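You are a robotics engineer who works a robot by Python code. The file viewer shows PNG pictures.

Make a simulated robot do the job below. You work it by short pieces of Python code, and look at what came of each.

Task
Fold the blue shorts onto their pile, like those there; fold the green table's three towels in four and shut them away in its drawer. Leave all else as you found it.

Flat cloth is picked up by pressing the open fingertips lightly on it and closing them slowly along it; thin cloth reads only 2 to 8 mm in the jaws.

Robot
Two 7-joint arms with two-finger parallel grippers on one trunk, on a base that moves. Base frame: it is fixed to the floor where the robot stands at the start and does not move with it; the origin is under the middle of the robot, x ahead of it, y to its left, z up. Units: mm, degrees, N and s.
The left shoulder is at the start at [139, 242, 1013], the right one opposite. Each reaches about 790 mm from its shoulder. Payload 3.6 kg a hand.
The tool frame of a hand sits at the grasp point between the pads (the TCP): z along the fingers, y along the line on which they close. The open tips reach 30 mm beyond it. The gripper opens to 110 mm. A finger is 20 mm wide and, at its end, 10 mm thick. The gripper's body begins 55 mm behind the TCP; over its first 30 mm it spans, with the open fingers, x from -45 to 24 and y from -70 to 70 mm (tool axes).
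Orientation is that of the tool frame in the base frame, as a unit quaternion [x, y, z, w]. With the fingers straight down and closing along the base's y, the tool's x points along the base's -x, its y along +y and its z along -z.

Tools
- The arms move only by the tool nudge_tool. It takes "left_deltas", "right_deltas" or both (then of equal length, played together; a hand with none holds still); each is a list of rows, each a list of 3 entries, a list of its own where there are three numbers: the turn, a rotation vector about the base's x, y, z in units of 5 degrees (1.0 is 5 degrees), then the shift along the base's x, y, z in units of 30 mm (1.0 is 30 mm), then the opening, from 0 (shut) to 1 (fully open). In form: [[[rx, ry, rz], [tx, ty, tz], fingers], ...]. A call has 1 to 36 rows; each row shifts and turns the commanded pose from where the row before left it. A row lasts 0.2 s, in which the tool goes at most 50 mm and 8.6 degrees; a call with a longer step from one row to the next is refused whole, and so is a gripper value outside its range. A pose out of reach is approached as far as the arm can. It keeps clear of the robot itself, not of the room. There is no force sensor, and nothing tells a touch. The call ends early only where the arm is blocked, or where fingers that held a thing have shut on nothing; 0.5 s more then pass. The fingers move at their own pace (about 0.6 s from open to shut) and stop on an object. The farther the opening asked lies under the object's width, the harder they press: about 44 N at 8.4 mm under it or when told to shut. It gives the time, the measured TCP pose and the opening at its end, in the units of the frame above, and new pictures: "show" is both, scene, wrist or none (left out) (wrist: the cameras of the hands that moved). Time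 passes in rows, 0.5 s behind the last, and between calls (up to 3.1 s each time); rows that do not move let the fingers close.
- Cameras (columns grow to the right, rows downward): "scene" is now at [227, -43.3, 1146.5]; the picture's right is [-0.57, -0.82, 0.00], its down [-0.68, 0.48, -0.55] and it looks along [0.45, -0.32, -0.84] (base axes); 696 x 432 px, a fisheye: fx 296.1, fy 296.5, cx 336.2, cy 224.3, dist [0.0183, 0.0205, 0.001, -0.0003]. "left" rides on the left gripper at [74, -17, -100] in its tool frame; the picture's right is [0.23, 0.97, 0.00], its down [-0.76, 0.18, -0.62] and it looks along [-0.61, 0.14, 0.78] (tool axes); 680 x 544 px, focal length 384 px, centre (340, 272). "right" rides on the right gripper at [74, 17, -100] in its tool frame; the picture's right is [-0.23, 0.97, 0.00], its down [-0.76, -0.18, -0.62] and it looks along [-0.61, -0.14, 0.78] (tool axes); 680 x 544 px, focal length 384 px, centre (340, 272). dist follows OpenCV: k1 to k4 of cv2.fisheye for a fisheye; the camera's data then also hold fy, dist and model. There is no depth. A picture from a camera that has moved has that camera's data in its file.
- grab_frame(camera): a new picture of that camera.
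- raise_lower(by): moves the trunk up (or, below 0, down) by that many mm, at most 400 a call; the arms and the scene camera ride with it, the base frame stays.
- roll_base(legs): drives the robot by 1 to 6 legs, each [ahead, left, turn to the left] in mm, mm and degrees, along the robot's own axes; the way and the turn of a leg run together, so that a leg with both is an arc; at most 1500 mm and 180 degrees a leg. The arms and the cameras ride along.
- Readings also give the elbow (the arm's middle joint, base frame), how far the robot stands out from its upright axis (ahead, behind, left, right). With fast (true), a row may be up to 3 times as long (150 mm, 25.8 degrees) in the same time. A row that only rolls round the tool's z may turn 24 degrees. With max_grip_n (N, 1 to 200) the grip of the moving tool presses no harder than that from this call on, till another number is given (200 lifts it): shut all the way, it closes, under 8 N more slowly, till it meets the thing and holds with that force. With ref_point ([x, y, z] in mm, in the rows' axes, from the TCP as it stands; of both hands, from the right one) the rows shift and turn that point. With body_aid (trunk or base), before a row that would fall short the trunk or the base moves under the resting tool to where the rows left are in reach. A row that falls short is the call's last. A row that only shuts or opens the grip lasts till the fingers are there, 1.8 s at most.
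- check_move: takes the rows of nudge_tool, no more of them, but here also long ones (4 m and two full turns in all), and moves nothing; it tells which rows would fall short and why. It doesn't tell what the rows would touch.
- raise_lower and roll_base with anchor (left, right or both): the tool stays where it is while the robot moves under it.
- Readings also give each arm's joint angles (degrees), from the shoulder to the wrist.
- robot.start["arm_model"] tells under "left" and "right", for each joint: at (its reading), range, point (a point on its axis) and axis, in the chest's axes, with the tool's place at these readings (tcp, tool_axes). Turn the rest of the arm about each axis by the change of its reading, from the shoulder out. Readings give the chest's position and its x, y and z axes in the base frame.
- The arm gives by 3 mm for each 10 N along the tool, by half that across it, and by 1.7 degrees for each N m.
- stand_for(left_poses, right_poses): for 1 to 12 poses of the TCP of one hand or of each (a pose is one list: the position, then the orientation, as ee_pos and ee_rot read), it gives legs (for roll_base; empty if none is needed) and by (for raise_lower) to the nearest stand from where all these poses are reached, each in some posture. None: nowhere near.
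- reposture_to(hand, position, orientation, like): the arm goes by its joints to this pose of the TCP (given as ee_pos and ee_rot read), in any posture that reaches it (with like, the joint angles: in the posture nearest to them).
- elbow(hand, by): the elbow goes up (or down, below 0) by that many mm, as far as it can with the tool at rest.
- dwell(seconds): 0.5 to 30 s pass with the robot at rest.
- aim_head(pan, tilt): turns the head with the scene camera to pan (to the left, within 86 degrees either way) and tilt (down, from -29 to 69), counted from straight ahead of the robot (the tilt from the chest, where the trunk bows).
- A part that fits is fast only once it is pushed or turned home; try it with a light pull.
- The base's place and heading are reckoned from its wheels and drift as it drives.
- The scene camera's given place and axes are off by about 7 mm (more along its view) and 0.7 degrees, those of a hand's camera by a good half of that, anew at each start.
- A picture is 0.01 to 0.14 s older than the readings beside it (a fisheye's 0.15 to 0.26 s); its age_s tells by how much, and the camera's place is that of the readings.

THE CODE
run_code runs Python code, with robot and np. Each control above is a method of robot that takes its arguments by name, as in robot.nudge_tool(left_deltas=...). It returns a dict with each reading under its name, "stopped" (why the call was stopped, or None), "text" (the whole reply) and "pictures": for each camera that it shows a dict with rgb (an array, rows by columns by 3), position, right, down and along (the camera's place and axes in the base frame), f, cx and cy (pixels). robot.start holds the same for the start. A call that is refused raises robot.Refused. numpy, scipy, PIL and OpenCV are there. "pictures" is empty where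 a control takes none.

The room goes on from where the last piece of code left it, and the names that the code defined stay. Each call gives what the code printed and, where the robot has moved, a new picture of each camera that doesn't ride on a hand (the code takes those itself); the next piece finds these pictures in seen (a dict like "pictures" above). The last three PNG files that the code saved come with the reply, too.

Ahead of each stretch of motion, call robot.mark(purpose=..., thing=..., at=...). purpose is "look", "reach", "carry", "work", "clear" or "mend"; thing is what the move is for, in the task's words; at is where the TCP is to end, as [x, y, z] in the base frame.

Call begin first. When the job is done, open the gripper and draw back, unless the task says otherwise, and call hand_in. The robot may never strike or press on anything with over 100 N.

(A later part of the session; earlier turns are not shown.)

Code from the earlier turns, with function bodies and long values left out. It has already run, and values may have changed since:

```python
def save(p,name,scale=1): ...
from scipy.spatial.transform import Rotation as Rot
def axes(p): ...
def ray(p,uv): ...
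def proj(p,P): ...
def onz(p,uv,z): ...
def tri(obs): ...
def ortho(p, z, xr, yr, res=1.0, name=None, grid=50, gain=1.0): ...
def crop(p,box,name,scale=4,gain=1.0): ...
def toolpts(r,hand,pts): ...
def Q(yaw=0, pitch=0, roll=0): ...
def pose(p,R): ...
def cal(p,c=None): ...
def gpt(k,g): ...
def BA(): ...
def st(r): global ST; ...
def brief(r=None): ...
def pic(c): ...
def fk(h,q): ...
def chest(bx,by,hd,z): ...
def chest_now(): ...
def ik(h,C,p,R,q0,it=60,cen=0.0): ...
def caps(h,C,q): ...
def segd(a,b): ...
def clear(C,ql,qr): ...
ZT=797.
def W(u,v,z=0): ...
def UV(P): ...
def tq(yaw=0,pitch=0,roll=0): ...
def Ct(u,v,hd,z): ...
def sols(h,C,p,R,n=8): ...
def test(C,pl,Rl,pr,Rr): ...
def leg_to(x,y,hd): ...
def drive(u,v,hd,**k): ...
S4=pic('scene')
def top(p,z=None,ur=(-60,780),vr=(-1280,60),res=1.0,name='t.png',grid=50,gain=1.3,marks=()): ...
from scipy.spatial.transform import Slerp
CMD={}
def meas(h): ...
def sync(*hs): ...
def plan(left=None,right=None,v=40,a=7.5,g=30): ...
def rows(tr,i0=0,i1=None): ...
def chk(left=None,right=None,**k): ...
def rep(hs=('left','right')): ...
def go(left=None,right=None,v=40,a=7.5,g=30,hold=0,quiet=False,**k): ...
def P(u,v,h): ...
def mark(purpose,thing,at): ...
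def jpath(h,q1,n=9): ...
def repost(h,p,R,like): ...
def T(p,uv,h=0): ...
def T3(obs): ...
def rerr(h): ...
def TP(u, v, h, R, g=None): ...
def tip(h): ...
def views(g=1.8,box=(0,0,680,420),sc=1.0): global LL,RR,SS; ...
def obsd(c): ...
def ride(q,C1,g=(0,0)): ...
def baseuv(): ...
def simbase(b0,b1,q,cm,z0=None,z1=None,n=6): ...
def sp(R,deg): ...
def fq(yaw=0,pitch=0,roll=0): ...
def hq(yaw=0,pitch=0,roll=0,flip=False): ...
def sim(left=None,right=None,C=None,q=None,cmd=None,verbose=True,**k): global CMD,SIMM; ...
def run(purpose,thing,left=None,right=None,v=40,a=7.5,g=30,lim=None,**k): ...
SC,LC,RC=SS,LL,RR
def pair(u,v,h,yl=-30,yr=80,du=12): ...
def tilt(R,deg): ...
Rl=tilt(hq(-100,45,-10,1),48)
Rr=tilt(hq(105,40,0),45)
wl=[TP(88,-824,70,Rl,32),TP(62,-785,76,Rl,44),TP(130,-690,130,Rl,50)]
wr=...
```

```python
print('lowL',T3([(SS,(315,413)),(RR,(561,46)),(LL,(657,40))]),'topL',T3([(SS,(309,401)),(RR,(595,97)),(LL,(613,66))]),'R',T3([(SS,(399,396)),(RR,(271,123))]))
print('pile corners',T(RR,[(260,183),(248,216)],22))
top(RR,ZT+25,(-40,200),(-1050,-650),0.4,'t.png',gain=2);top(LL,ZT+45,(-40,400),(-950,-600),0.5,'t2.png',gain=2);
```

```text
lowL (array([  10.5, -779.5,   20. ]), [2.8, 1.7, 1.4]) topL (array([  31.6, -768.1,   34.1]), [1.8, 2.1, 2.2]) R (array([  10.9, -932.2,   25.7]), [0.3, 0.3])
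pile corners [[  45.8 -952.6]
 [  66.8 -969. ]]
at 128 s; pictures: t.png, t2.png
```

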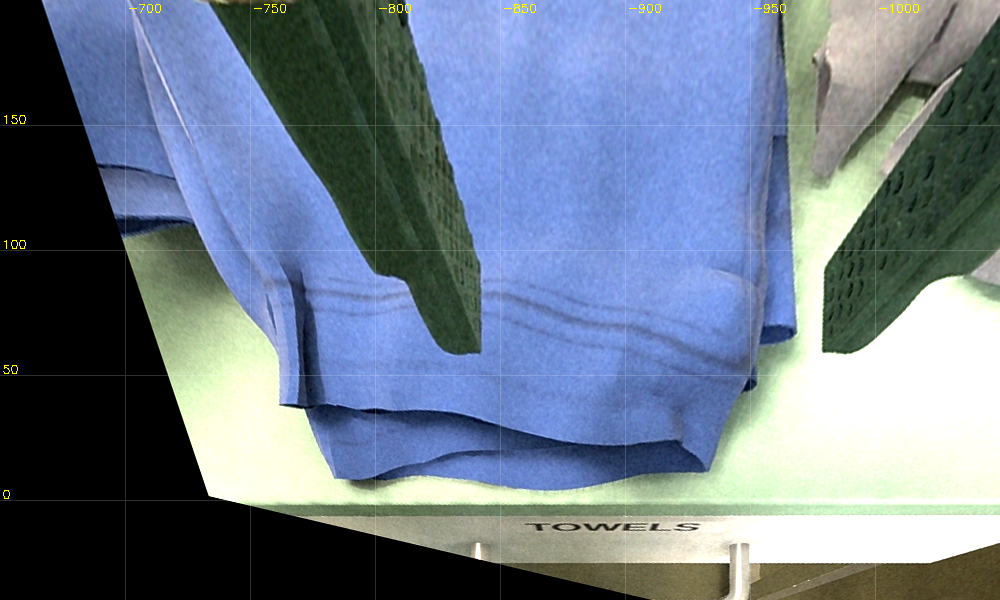

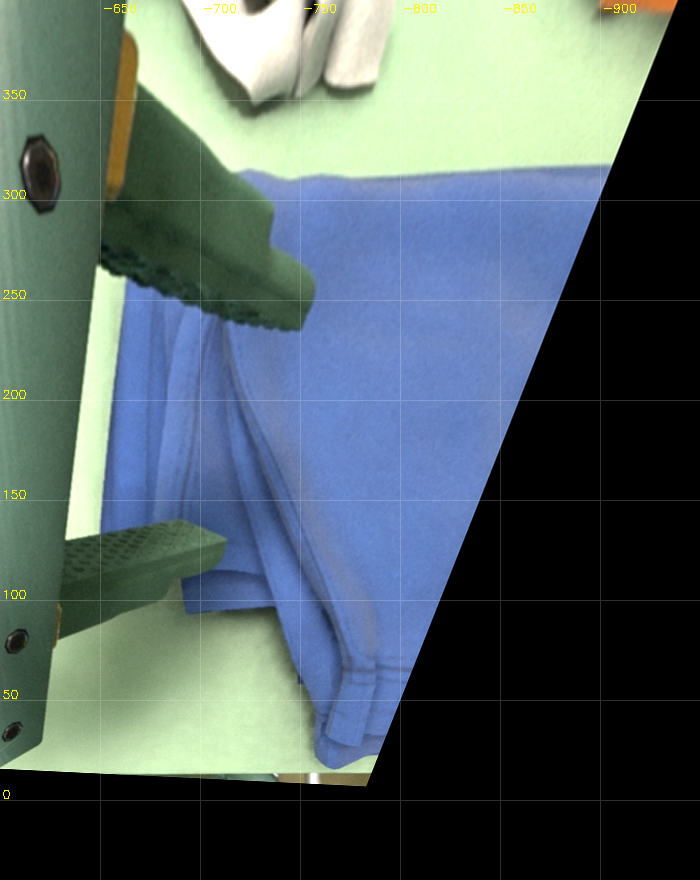

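```python
for Rl in (hq(-90,35,0,1),hq(-90,25,0,0)):
    wl=[TP(220,-740,120,Slerp([0,1],Rot.concatenate([CMD['left'][1],Rl]))(0.8),52),TP(268,-770,75,Rl),TP(268,-770,42,Rl),TP(303,-770,45,Rl)]
    wr=[TP(200,-910,125,hq(75,22,0),52),TP(268,-905,75,hq(90,28,0)),TP(268,-905,42,hq(90,28,0)),TP(303,-905,45,hq(90,28,0))]
    sim(wl,wr);chk(wl,wr)
```

```text
sim 15 err {'left': 15.0, 'right': 0.0} {'arms': (114, 14), 'body': (78, 0), 'bench': (110, 14), 'table': (90, 15)}
   left [95, 12, -127, 60, -42, 46, -87] elb [ 104. -494. 1175.]
   right [63, 26, -57, 66, 107, -92, -35] elb [   42. -1132.  1053.]
15 rows: left hand would fall short: row 8, 9, 10, 11, 12, 13 (row 8: joint 3, 7 at its end (1 is at the shoulder); short by 11.0 mm and 3.0 degrees; another posture of the arm reaches the last pose; with body_aid the robot looks for a place from which the rows are in reach)
sim 22 err {'left': 268.9, 'right': 0.0} {'arms': (106, 22), 'body': (78, 0), 'bench': (115, 21), 'table': (84, 22)}
   left [86, 13, -102, 59, -90, 63, -171] elb [  98. -492. 1136.]
   right [64, 27, -59, 66, 109, -90, -36] elb [   44. -1135.  1058.]
22 rows: left hand would fall short: row 13, 14, 15, 16, 17, 18, 19, 20, 21, 22 (row 13: joint 7 at its end (1 is at the shoulder); short by 6.0 mm and 7.0 degrees; another posture of the arm reaches the last pose; with body_aid the robot looks for a place from which the rows are in reach)
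at 128 s; pictures: scene
```

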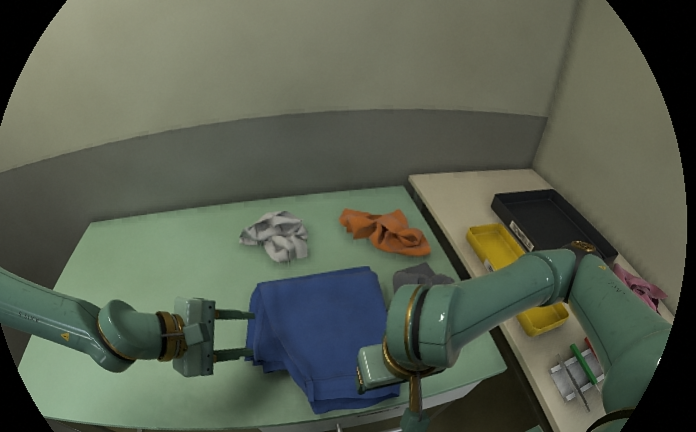

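```python
Rl=hq(-90,32,0,1)
for w0 in (TP(150,-740,120,hq(-80,30,0,1),52),TP(170,-720,120,sp(hq(-70,25,0,1),-20),52),TP(180,-760,110,sp(hq(-60,28,0,1),0),52)):
    wl=[w0,TP(268,-770,75,Rl),TP(268,-770,42,Rl),TP(303,-770,45,Rl)]
    sim(wl,wr);chk(wl,wr)
```

```text
sim 16 err {'left': 65.2, 'right': 0.0} {'arms': (100, 11), 'body': (78, 0), 'bench': (110, 15), 'table': (93, 16)}
   left [97, 9, -130, 59, -42, 46, -85] elb [ 106. -505. 1184.]
   right [63, 26, -57, 66, 107, -92, -35] elb [   42. -1132.  1053.]
16 rows: left hand would fall short: row 13, 14, 15, 16 (row 13: joint 7 at its end (1 is at the shoulder); short by 35.0 mm and 2.0 degrees; another posture of the arm reaches the last pose; with body_aid the robot looks for a place from which the rows are in reach)
sim 18 err {'left': 135.7, 'right': 0.0} {'arms': (113, 17), 'body': (78, 0), 'bench': (110, 17), 'table': (79, 18)}
   left [57, 6, -40, 60, 90, -97, -171] elb [  46. -520. 1019.]
   right [63, 26, -57, 66, 108, -92, -35] elb [   42. -1132.  1053.]
18 rows: left hand would fall short: row 15, 16, 17, 18 (row 15: joint 7 at its end (1 is at the shoulder); short by 22.0 mm and 7.0 degrees; another posture of the arm reaches the last pose; with body_aid the robot looks for a place from which the rows are in reach)
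sim 16 err {'left': 135.7, 'right': 0.0} {'arms': (94, 7), 'body': (78, 0), 'bench': (110, 15), 'table': (79, 16)}
   left [57, 6, -40, 60, 90, -97, -171] elb [  46. -520. 1019.]
   right [63, 26, -56, 66, 107, -92, -35] elb [   42. -1132.  1052.]
16 rows: left hand would fall short: row 13, 14, 15, 16 (row 13: joint 7 at its end (1 is at the shoulder); short by 26.0 mm and 6.0 degrees; another posture of the arm reaches the last pose; with body_aid the robot looks for a place from which the rows are in reach)
at 128 s; pictures: scene
```

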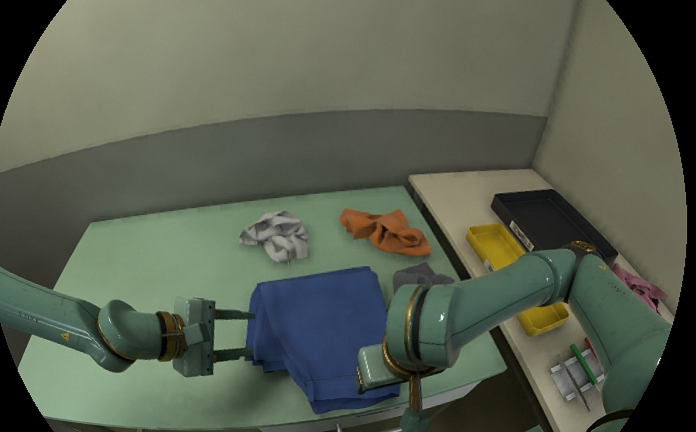

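```python
w=TP(250,-750,125,Rl); q,e=ik('left',chest_now(),w[0],w[1],[90,20,-92,80,-92,55,-55]); print(q.round(),e); jpath('left',q,6)
mark('reach','blue shorts',w[0]); repost('left',w[0],w[1],q)
wl=[TP(262,-765,100,Rl,52),TP(268,-770,70,Rl),TP(268,-770,44,Rl)]
wr=[TP(200,-910,125,hq(75,22,0),52),TP(268,-905,70,hq(90,28,0)),TP(268,-905,44,hq(90,28,0))]
run('reach','blue shorts',wl,wr,v=[40,25,9]); print(tip('left'),tip('right')); views(1.5)
```

```text
[ 91.  29. -97.  87. -92.  62. -56.] 0.0005289570486477372
[ 119. -670.  153.] elb [  14. -313.  450.] (141, 76)
[ 141. -717.  176.] elb [  32. -331.  438.] (131, 76)
[ 155. -747.  185.] elb [  48. -349.  424.] (119, 76)
[ 174. -758.  181.] elb [  61. -368.  408.] (130, 76)
[ 207. -754.  169.] elb [  71. -387.  390.] (154, 76)
[ 250. -734.  155.] elb [  79. -407.  371.] (179, 76)
left uvh [ 250.3 -734.5  154.7] err [0. 0. 0.] 0.0 gap 50.9 q [90, 29, -96, 87, -92, 62, -56]
sim 18 err {'left': 0.0, 'right': 0.0} {'arms': (113, 15), 'body': (78, 0), 'bench': (110, 18), 'table': (92, 18)}
   left [79, 21, -93, 73, -96, 60, -64] elb [  80. -447. 1109.]
   right [59, 32, -57, 78, 106, -90, -29] elb [   21. -1159.  1045.]
18 rows: every row is in reach
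18 rows, chest [253.8, -236.7, 1209.1]
left uvh [ 268.4 -754.2   75.8] err [0.4 0.2 1.8] 0.2 gap 51.0 q [82, 21, -97, 73, -92, 58, -63]
right uvh [ 267.1 -918.1   75.8] err [-0.9  0.7  1.3] 0.2 gap 50.9 q [52, 27, -44, 78, 102, -101, -27]
[ 268.5 -769.8   45.8] [ 267.1 -904.3   45.3]
at 135 s; pictures: scene, w.png, s.png
```

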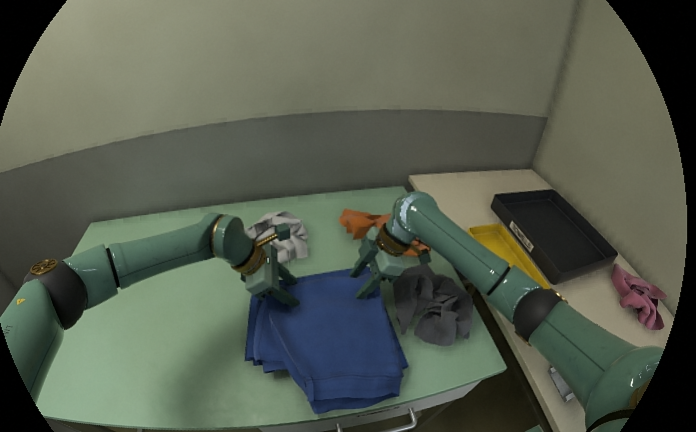

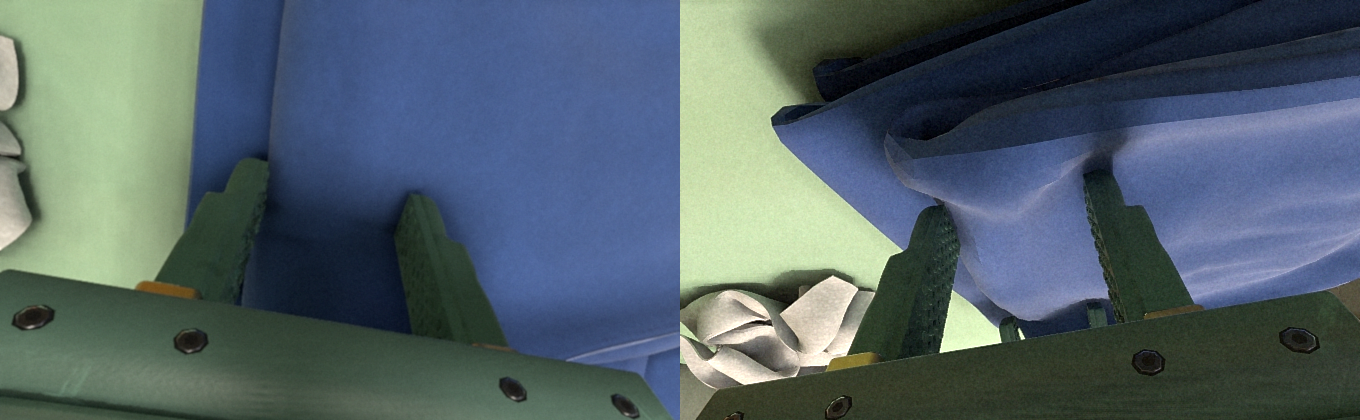

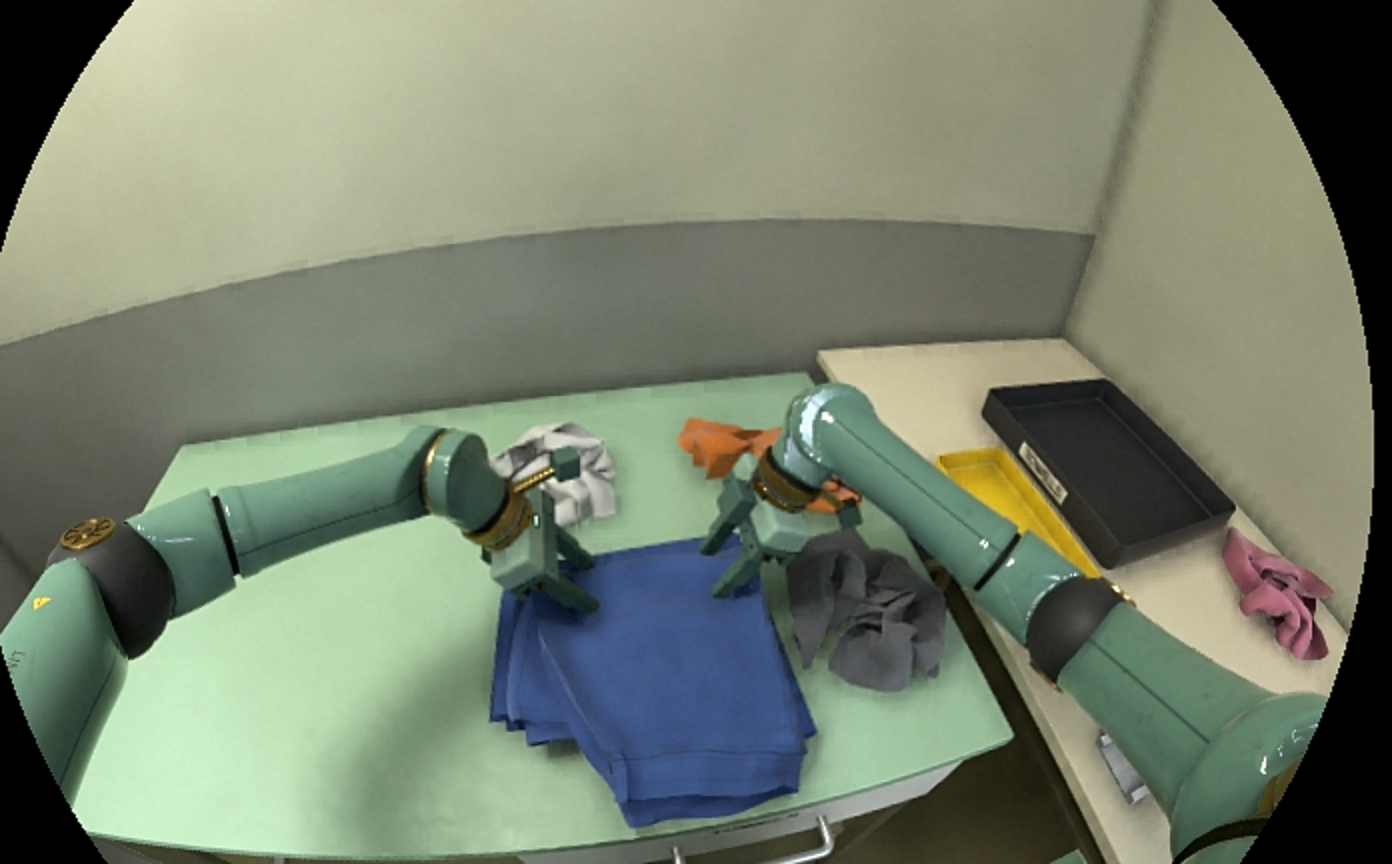

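```python
Rl2=hq(-90,32,-7,1);Rr2=hq(90,28,7)
wl=[TP(269,-770,41.5,Rl2,48),TP(269,-770,42.5,Rl2,8),TP(269,-770,44,Rl2,0)];wr=[TP(269,-905,41.5,Rr2,48),TP(269,-905,42.5,Rr2,8),TP(269,-905,44,Rr2,0)]
run('work','blue shorts',wl,wr,v=5,g=8,max_grip_n=20)
wl=[TP(290,-770,50,Rl2)];wr=[TP(290,-905,50,Rr2)]
run('work','blue shorts',wl,wr,v=7); views(1.5)
```

```text
sim 8 err {'left': 0.0, 'right': 0.0} {'arms': (113, 0), 'bench': (92, 0), 'table': (83, 2)}
   left [80, 18, -93, 63, -90, 68, -71] elb [  86. -467. 1112.]
   right [57, 25, -48, 69, 109, -105, -26] elb [   29. -1127.  1033.]
8 rows: every row is in reach
8 rows, chest [253.4, -236.6, 1209.0]
left uvh [ 271.7 -754.9   75.4] err [-0.4 -0.5  1.6] 0.2 gap 12.3 q [81, 18, -96, 64, -86, 66, -71]
right uvh [ 271.2 -916.9   76.5] err [-1.   1.9  2.3] 0.5 gap 10.2 q [56, 24, -46, 70, 109, -107, -25]
sim 4 err {'left': 0.0, 'right': 0.0} {'arms': (113, 0), 'bench': (110, 0), 'table': (86, 0)}
   left [81, 14, -94, 55, -87, 71, -77] elb [  91. -486. 1117.]
   right [60, 21, -47, 61, 109, -107, -29] elb [   43. -1110.  1043.]
4 rows: every row is in reach
4 rows, chest [253.7, -236.7, 1208.9]
left uvh [ 291.8 -754.8   80.2] err [-1.3 -0.5  0.4] 0.3 gap 11.2 q [82, 14, -96, 56, -85, 69, -76]
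right uvh [ 291.9 -917.9   80.9] err [-1.3  0.9  0.7] 0.7 gap 8.3 q [60, 21, -46, 62, 110, -108, -28]
at 142 s; pictures: scene, w.png, s.png
```

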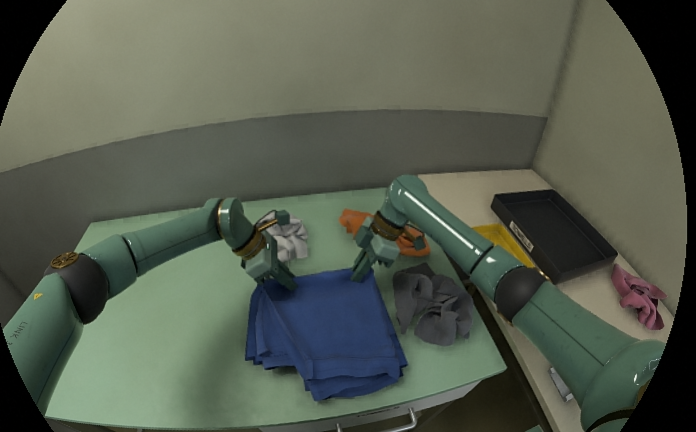

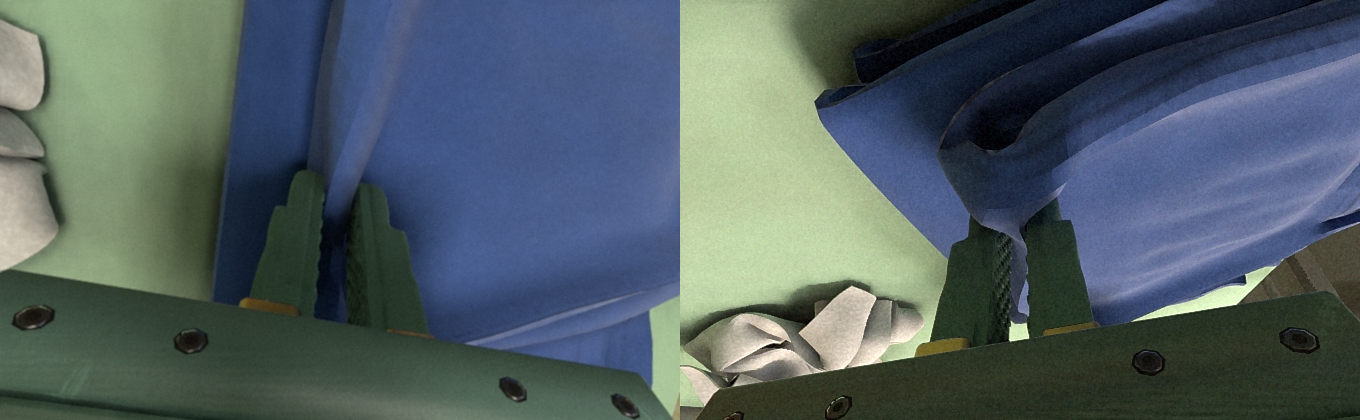

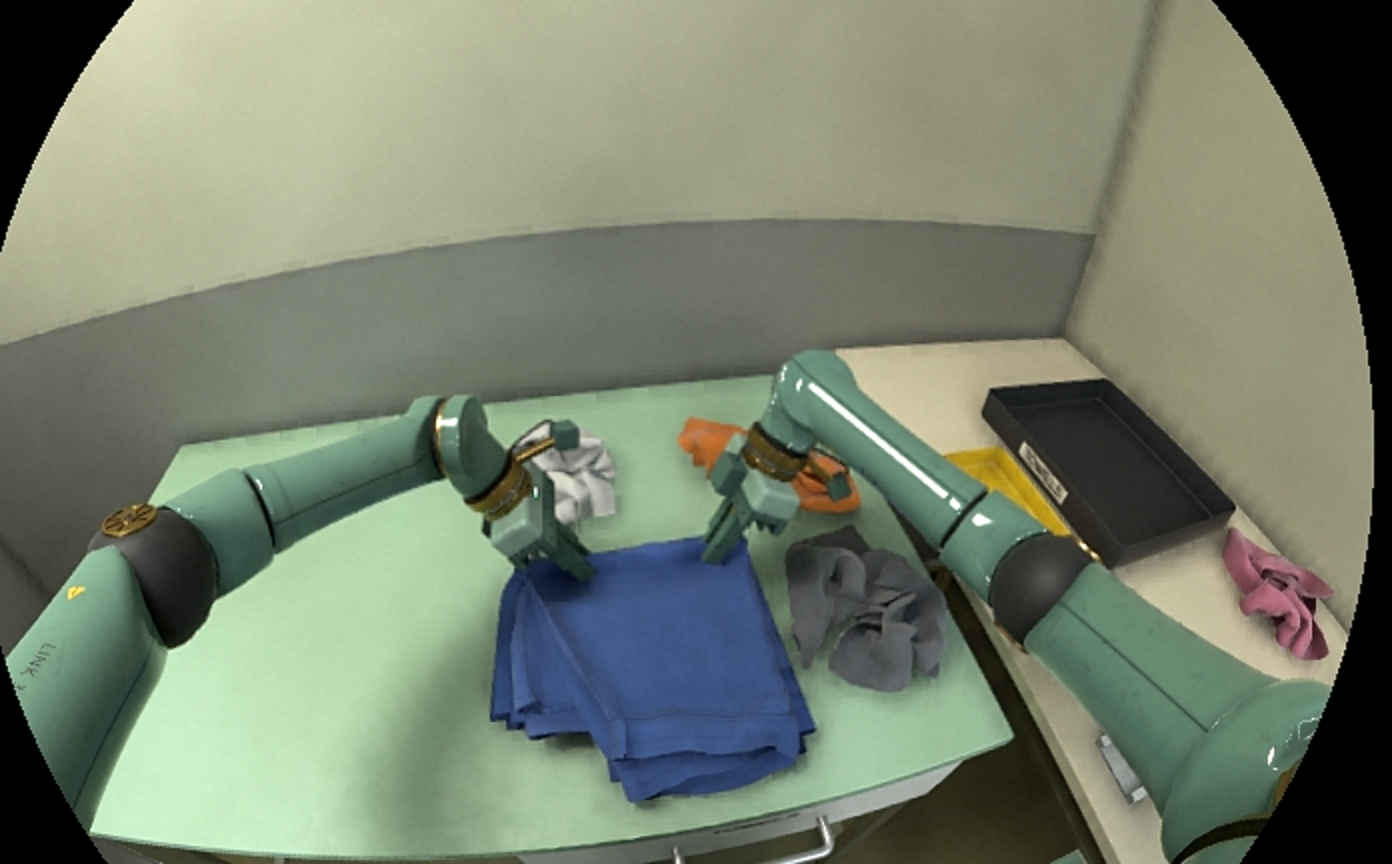

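```python
wl=[TP(294,-770,49,Rl2,0),TP(312,-770,51,Rl,44),TP(350,-765,58,Rl,48),TP(300,-600,160,hq(-70,30,0,1))];wr=[TP(294,-905,49,Rr2,0),TP(312,-905,52,hq(90,28),44),TP(350,-910,60,hq(85,28),48),TP(300,-1040,190,hq(60,28))]
run('clear','blue shorts',wl,wr,v=[7,10,16,40],g=16,max_grip_n=200); views(1.5); top(SS,ZT+42,(-30,420),(-1100,-550),0.6,'t.png',gain=2);
```

```text
sim 12 err {'left': 0.0, 'right': 0.0} {'arms': (113, 0), 'table': (91, 1)}
   left [92, 46, -92, 88, -96, 68, -52] elb [  30. -328. 1184.]
   right [63, 47, -41, 89, 113, -105, 2] elb [   -7. -1231.  1096.]
12 rows: every row is in reach
12 rows, chest [254.3, -236.7, 1208.9]
left uvh [ 294.4 -586.   190.4] err [-0.6  0.1  0.2] 0.2 gap 48.5 q [95, 47, -96, 88, -93, 66, -52]
right uvh [  292.2 -1050.8   220.5] err [-0.8  1.1  0. ] 0.3 gap 48.2 q [62, 46, -40, 89, 113, -106, 3]
at 146 s; pictures: scene, w.png, s.png, t.png
```

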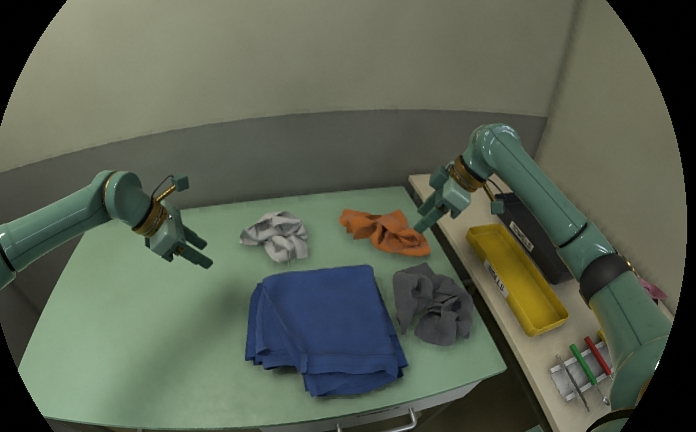

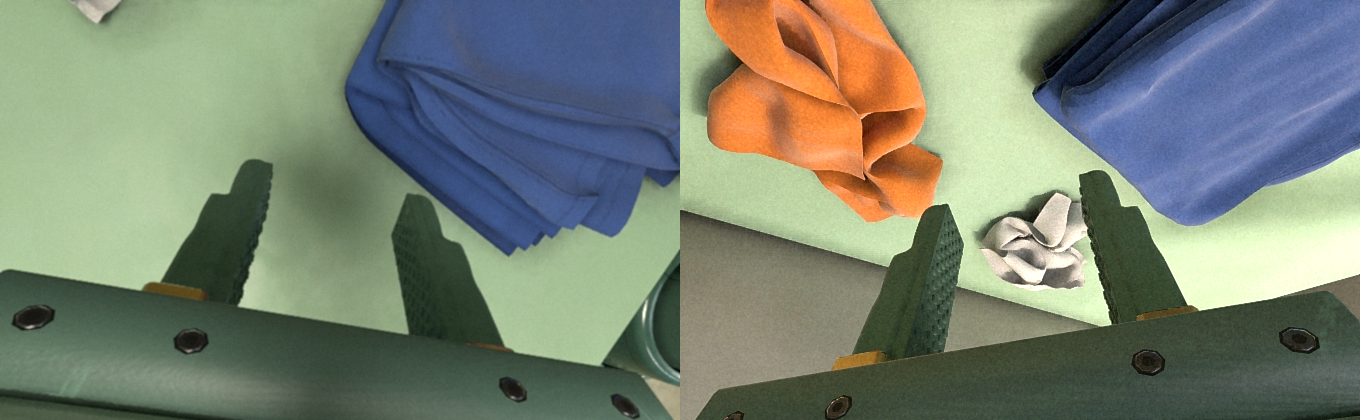

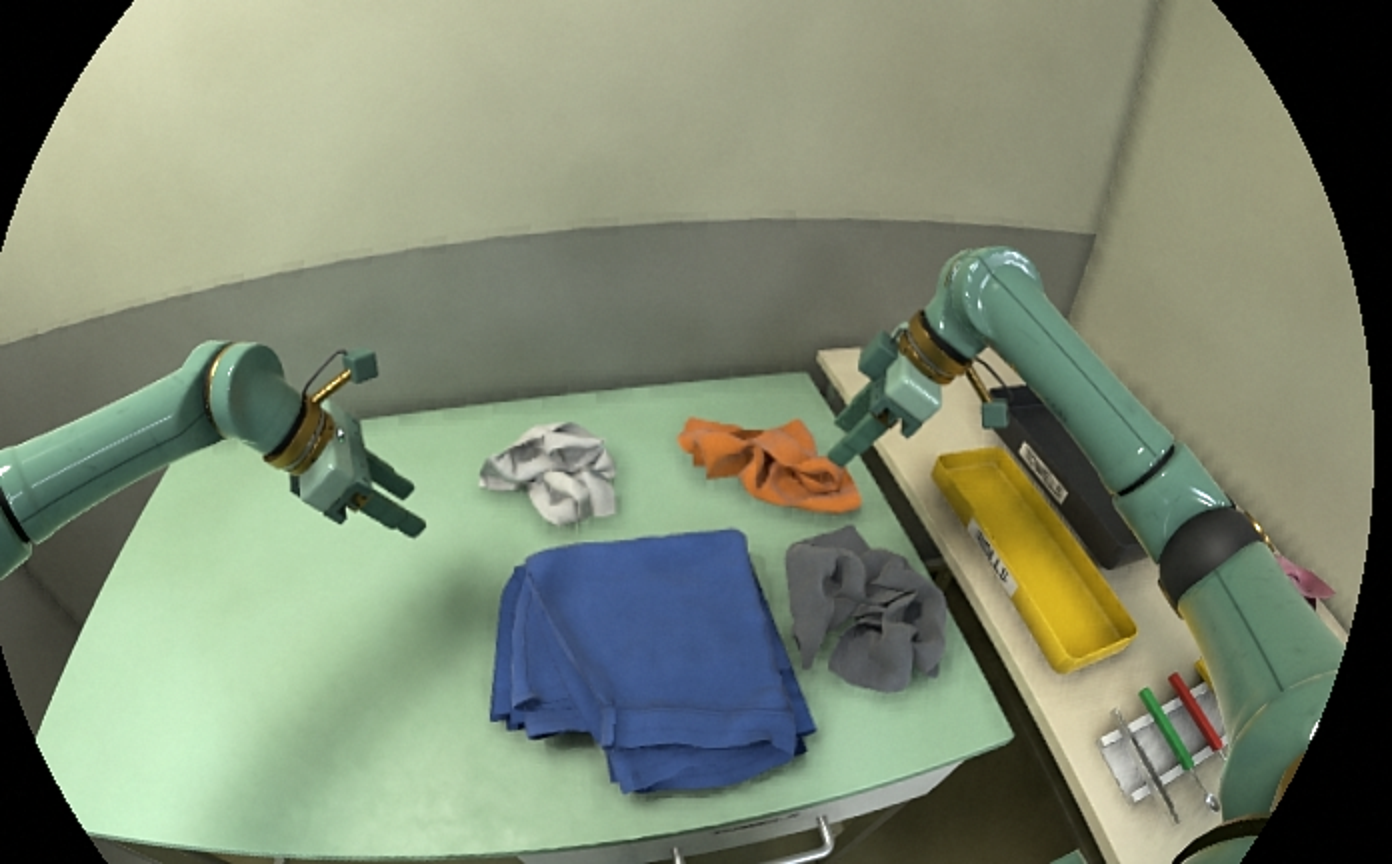

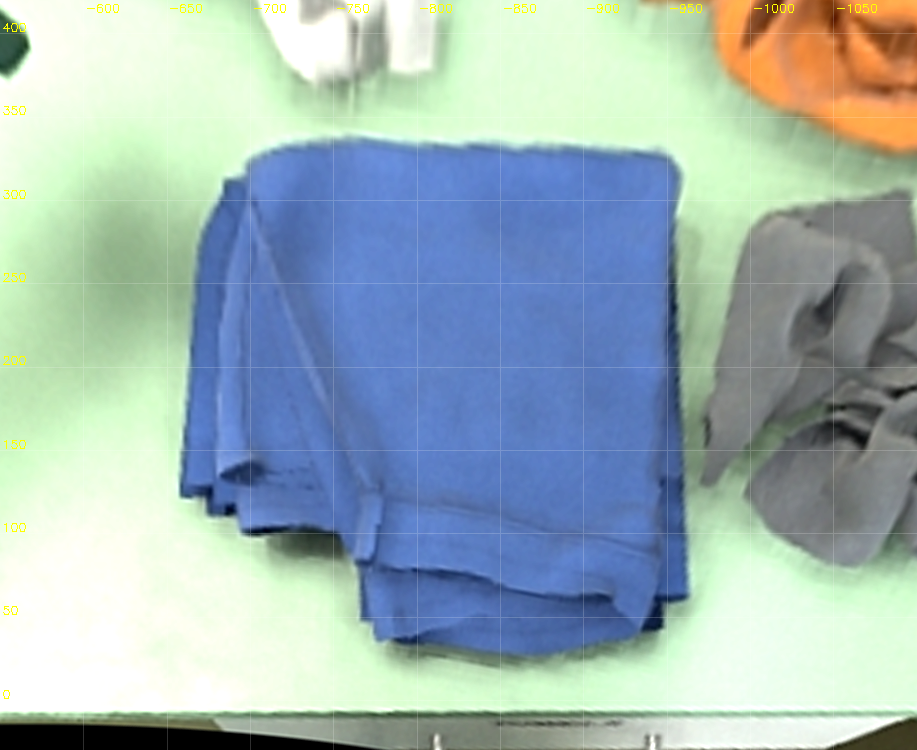

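```python
SD,LD,RD=SS,LL,RR
Rl=hq(0,5,0,1)
run('reach','blue shorts',[TP(130,-745,110,hq(-20,12,0,1),40),TP(100,-770,70,Rl,38)],None,v=[40,25]); views(1.5)
top(LL,ZT+45,(0,200),(-900,-650),0.3,'t.png',gain=2);
```

```text
sim 11 err {'left': 0.0} {}
   left [92, 12, -108, 110, -133, 89, 76] elb [ 104. -494. 1171.]
11 rows: every row is in reach
11 rows, chest [254.7, -236.8, 1207.5]
left uvh [  96.8 -770.5  100.1] err [-0.6 -0.5 -0.1] 0.6 gap 39.5 q [88, 14, -103, 110, -138, 96, 71]
at 148 s; pictures: scene, w.png, s.png, t.png
```

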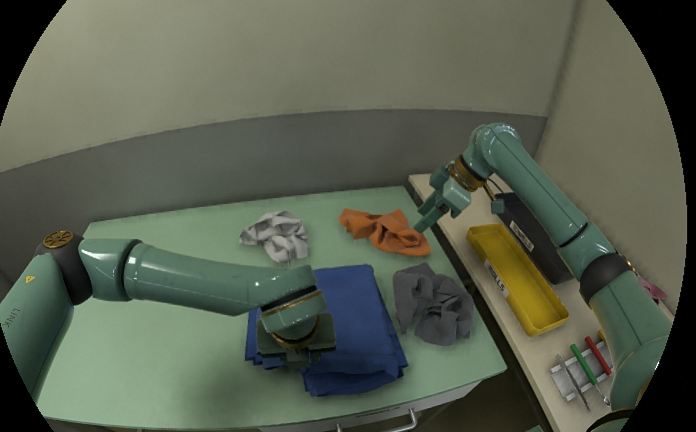

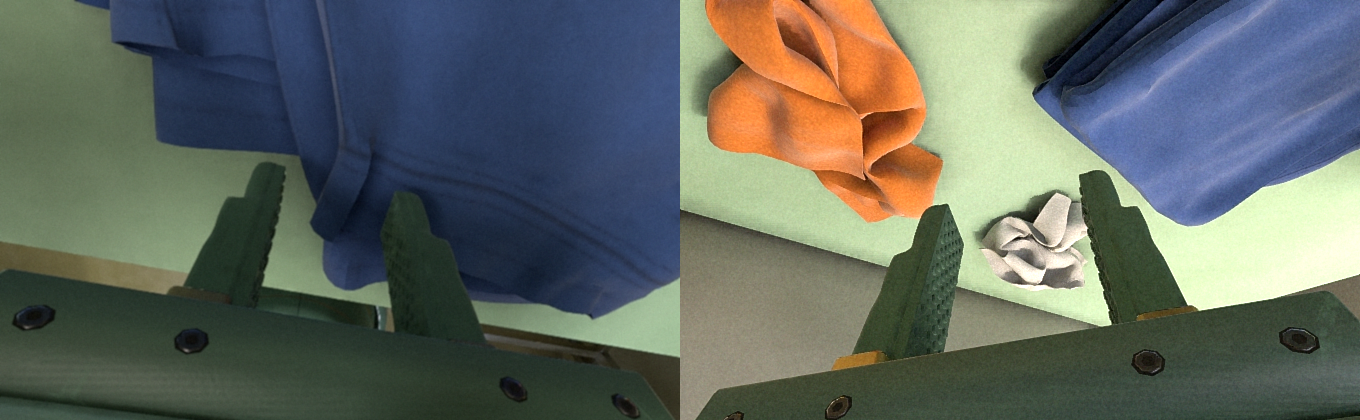

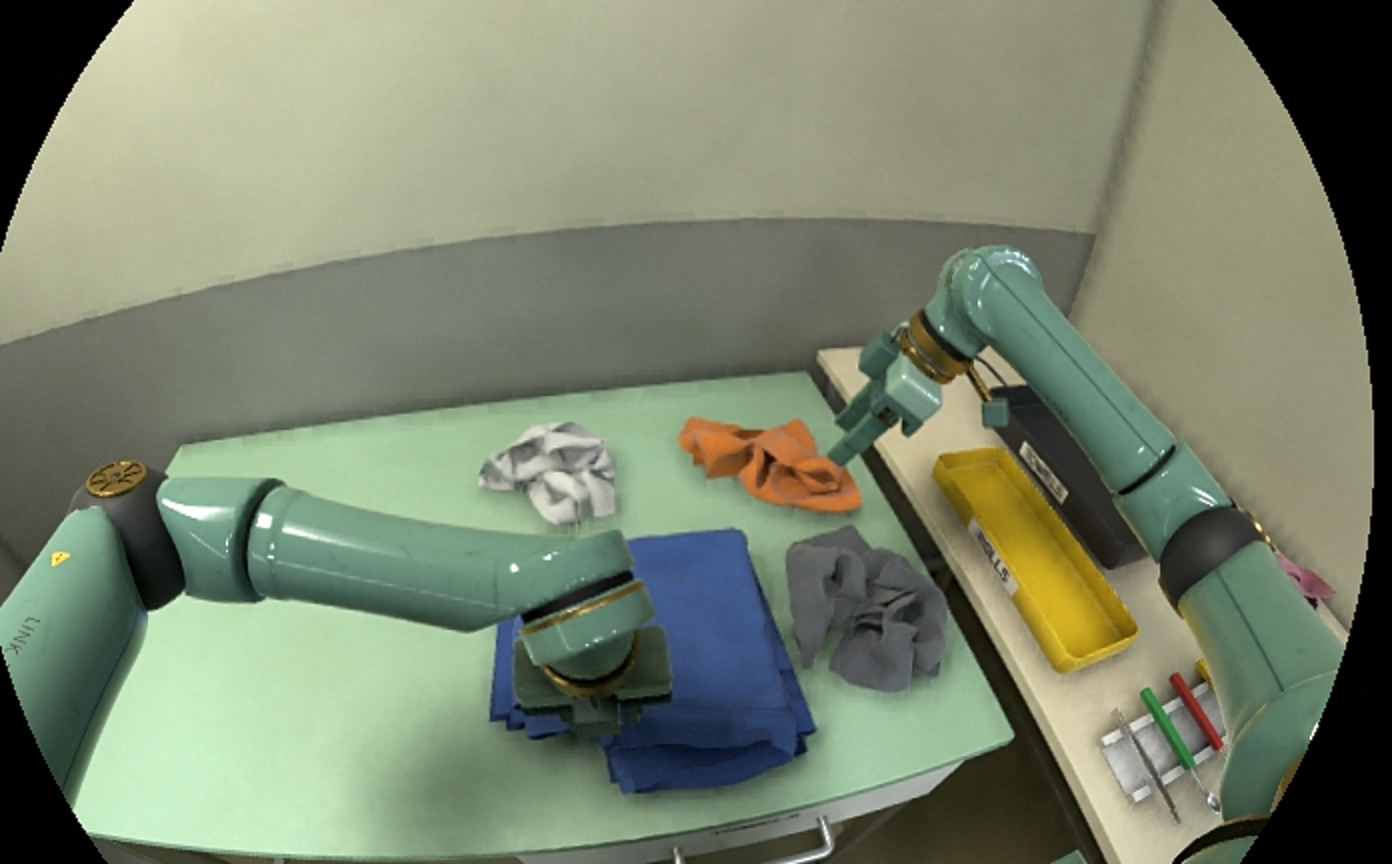

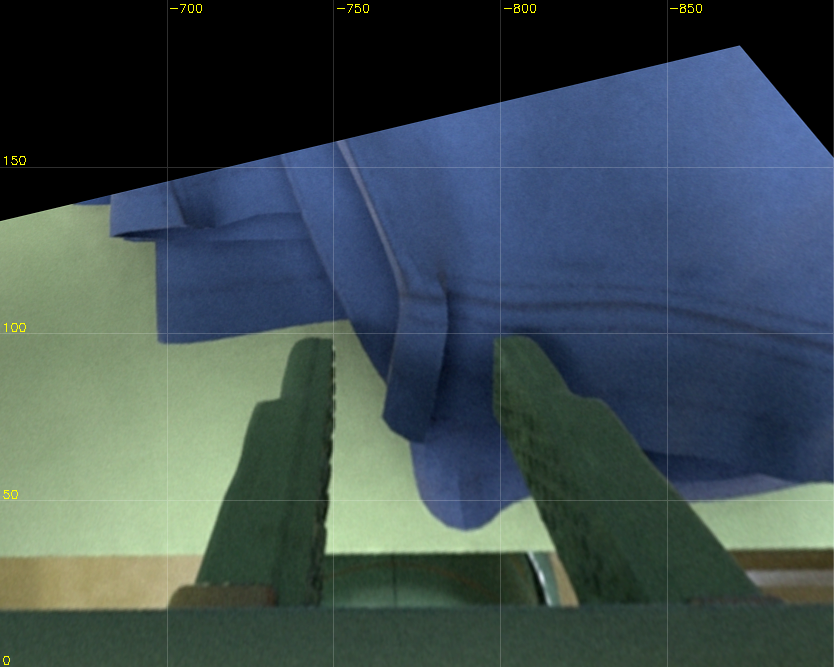

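```python
print(T3([(SD,(304,373)),(LL,(322,235))]))
run('work','blue shorts',[TP(93,-773,44,Rl,36),TP(93,-773,44,Rl,0)],None,v=10,g=10,hold=1)
if ST['left_finger_gap']>1.5:
    run('work','blue shorts',[TP(69,-774,45,Rl,0),TP(69,-773,45,Rl,30),TP(72,-760,75,Rl,36),TP(200,-580,180,hq(-30,25,0,1),44)],None,v=[8,8,20,42],g=14)
views(1.5); top(SS,ZT+42,(-30,420),(-1100,-550),0.6,'t.png',gain=2);
```

```text
(array([  77.5, -769.4,   59.2]), [0.7, 0.7])
sim 7 err {'left': 0.0} {'table': (106, 3)}
   left [92, 10, -113, 109, -133, 84, 80] elb [ 105. -505. 1166.]
7 rows: every row is in reach
8 rows, chest [254.6, -236.8, 1207.5]
left uvh [  89.9 -772.5   74.7] err [-0.6  0.5  0.5] 0.2 gap 8.0 q [85, 13, -105, 110, -141, 94, 73]
sim 14 err {'left': 0.0} {'table': (106, 0)}
   left [115, 56, -116, 126, -124, 66, 27] elb [ -15. -288. 1251.]
14 rows: every row is in reach
14 rows, chest [254.0, -236.7, 1209.6]
left uvh [ 188.8 -573.3  210.9] err [-0.4  0.4  0.2] 0.4 gap 43.0 q [106, 58, -105, 126, -128, 73, 22]
at 155 s; pictures: scene, w.png, s.png, t.png
```

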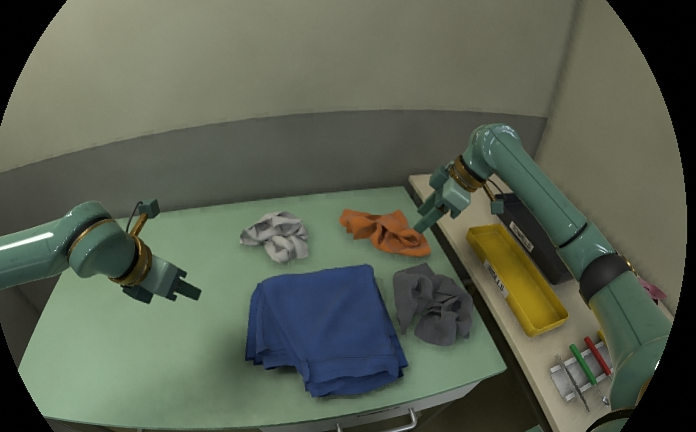

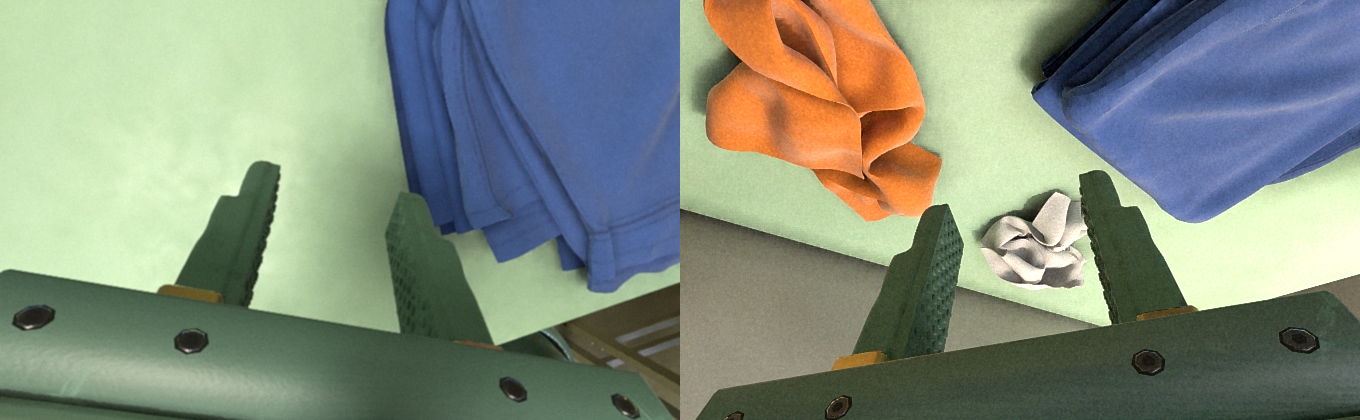

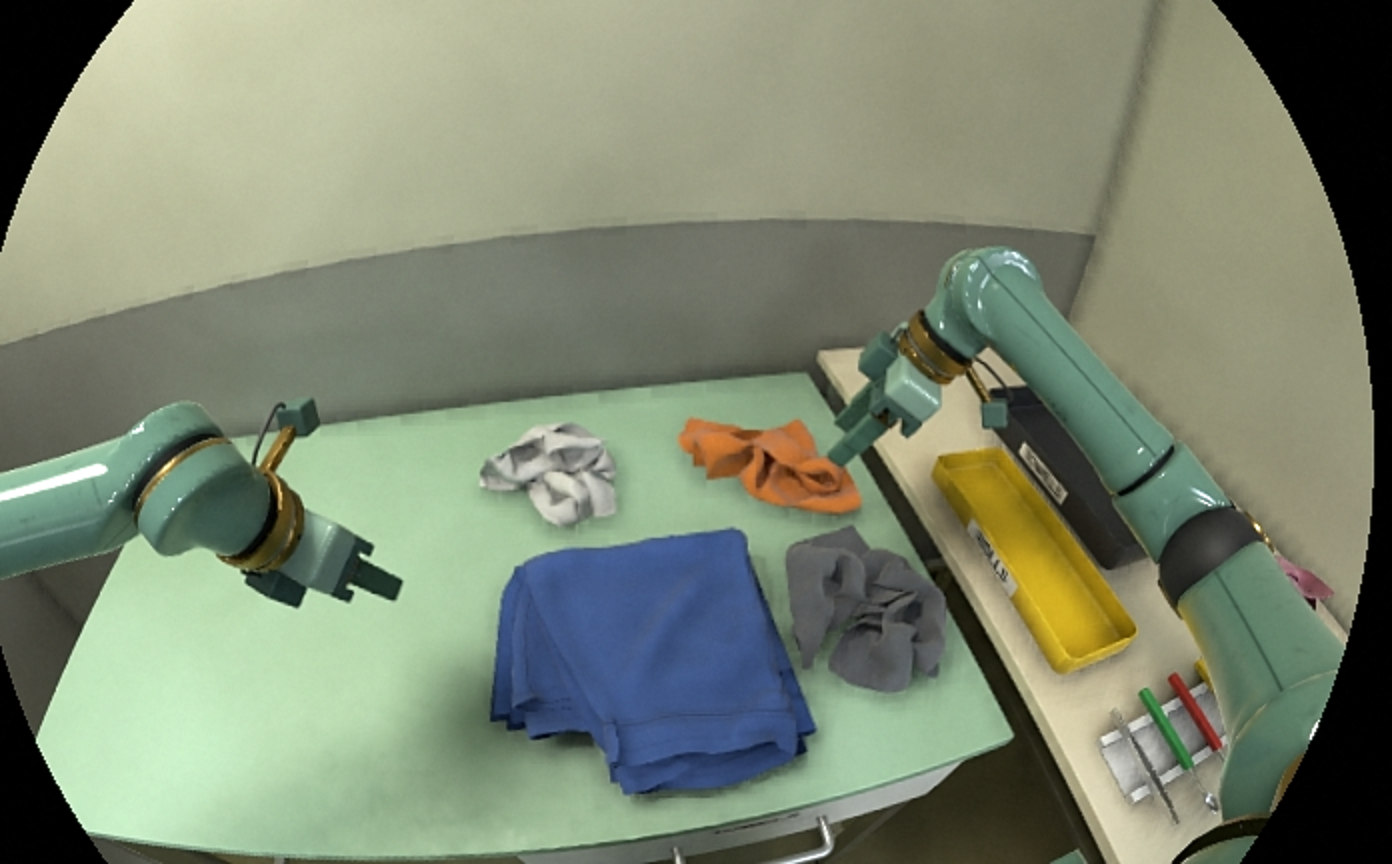

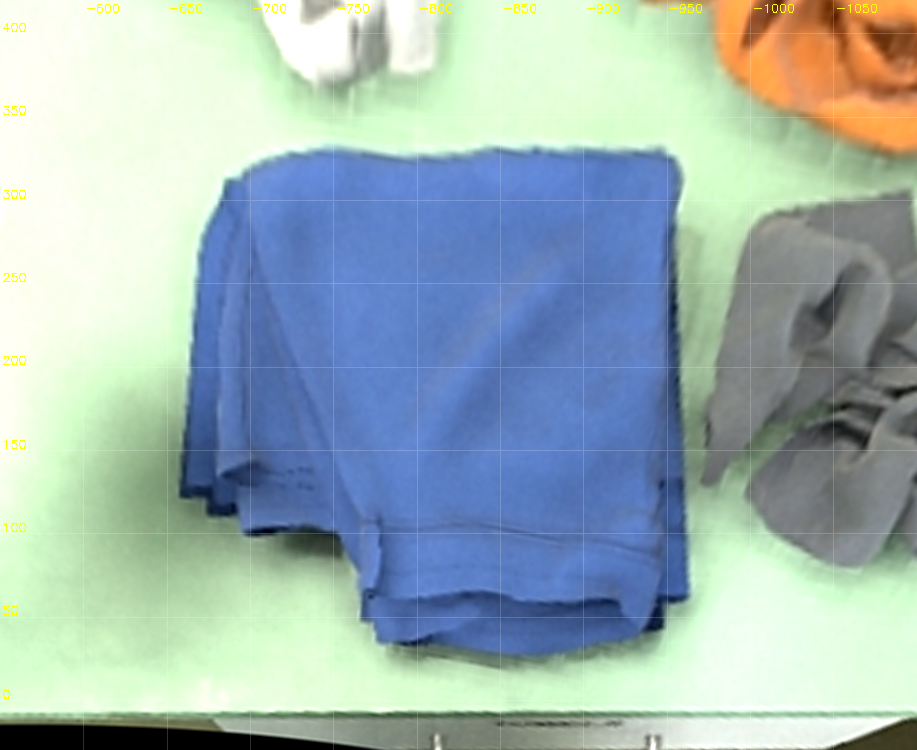

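```python
top(SS,ZT+15,(50,400),(-1230,-930),0.4,'t.png',gain=2.6);top(LC,ZT+15,(150,680),(-1230,-600),0.6,'t2.png',gain=2.2);top(S4,ZT+15,(50,400),(-1230,-930),0.4,'t3.png',gain=2.6);
```

```text
at 155 s; pictures: t.png, t2.png, t3.png
```

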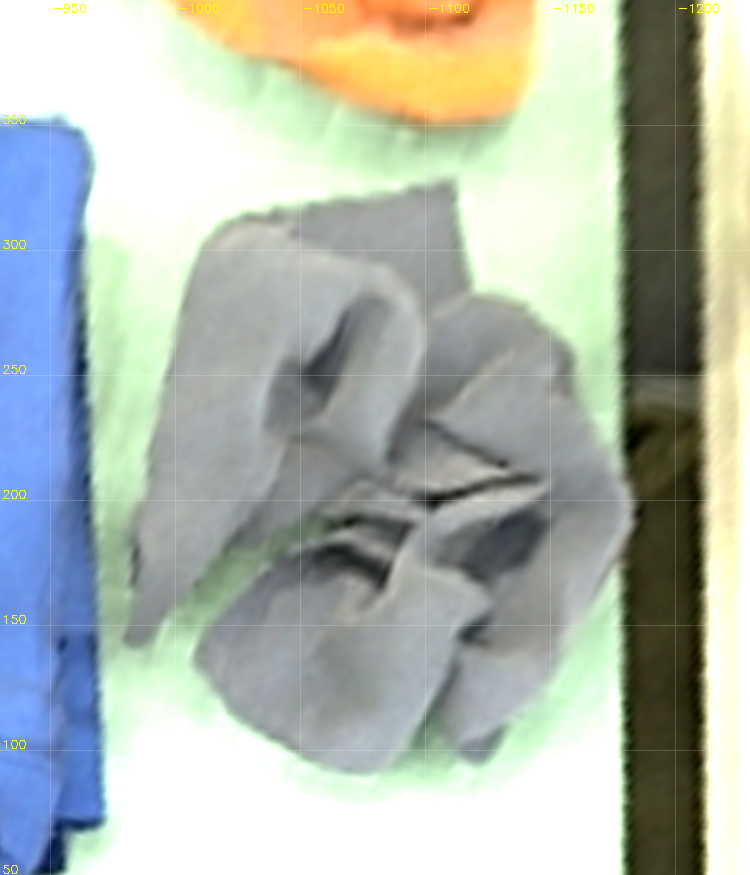

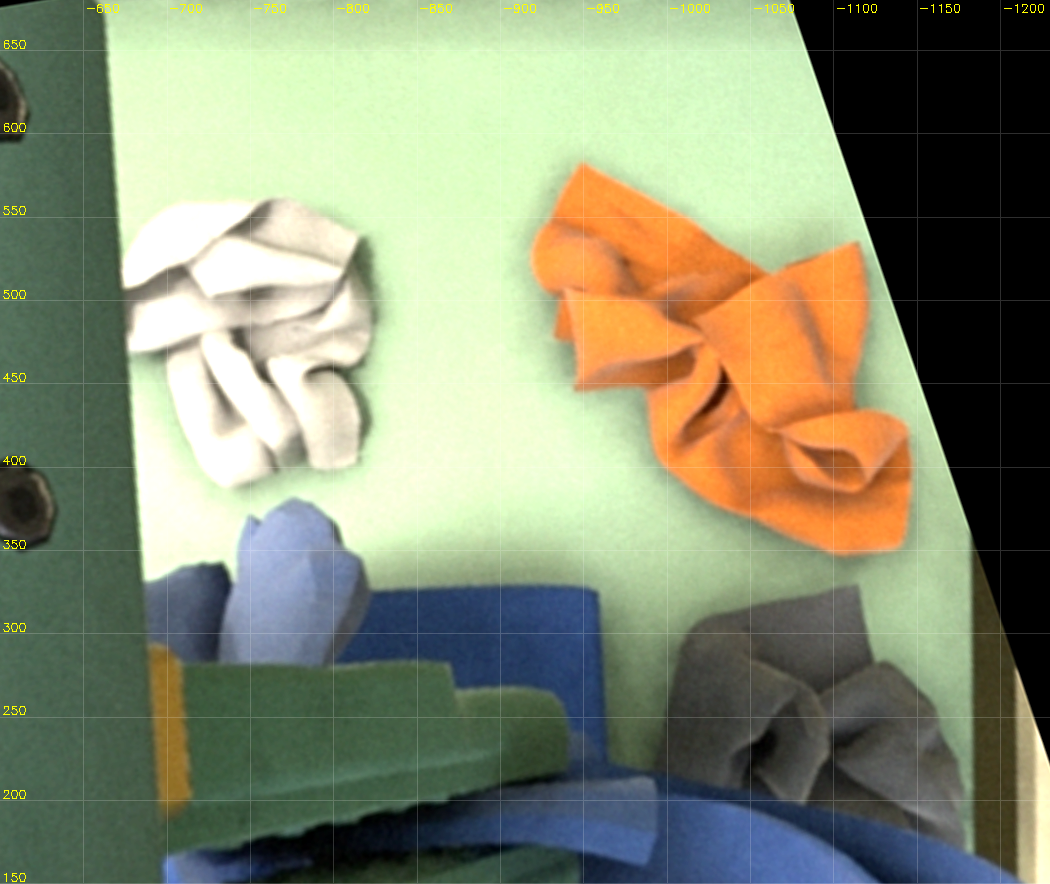

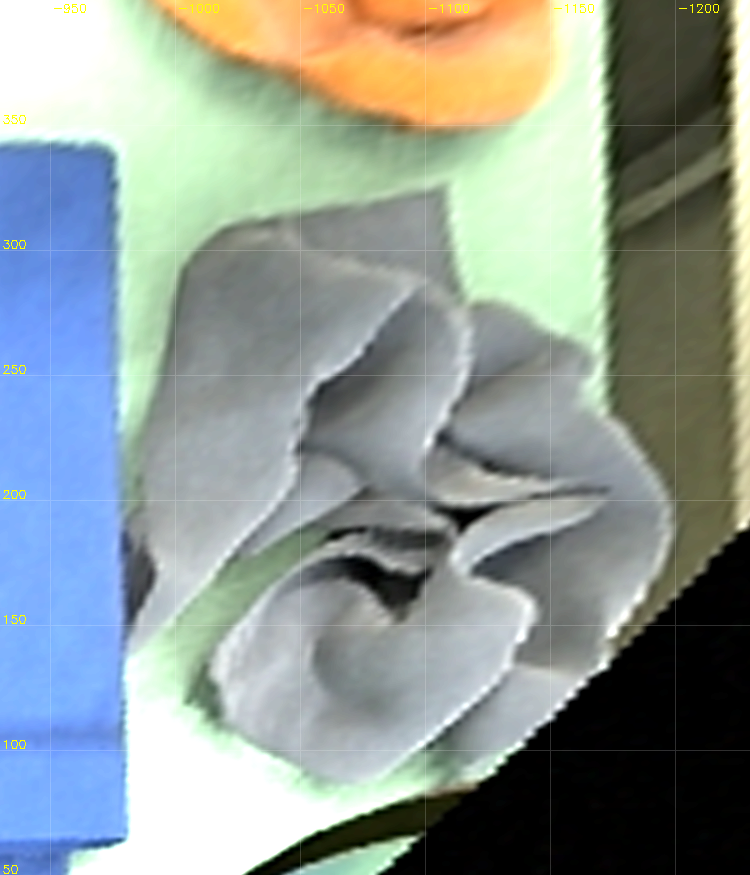

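```python
Rr=hq(53,12,0)
run('reach','grey towel',None,[TP(312,-1100,110,Rr,36),TP(315,-1106,50,Rr)],v=[40,25]); views(1.5)
top(RR,ZT+5,(230,400),(-1200,-1000),0.25,'t.png',gain=1.6,grid=25);
```

```text
sim 5 err {'right': 0.0} {'bench': (45, 5), 'table': (114, 5)}
   right [59, 40, -47, 68, 96, -100, -6] elb [    4. -1200.  1066.]
5 rows: every row is in reach
5 rows, chest [254.6, -236.6, 1208.5]
right uvh [  311.  -1110.3    79.8] err [-0.3  0.6 -1. ] 0.2 gap 36.2 q [58, 39, -45, 69, 95, -102, -5]
at 157 s; pictures: scene, w.png, s.png, t.png
```

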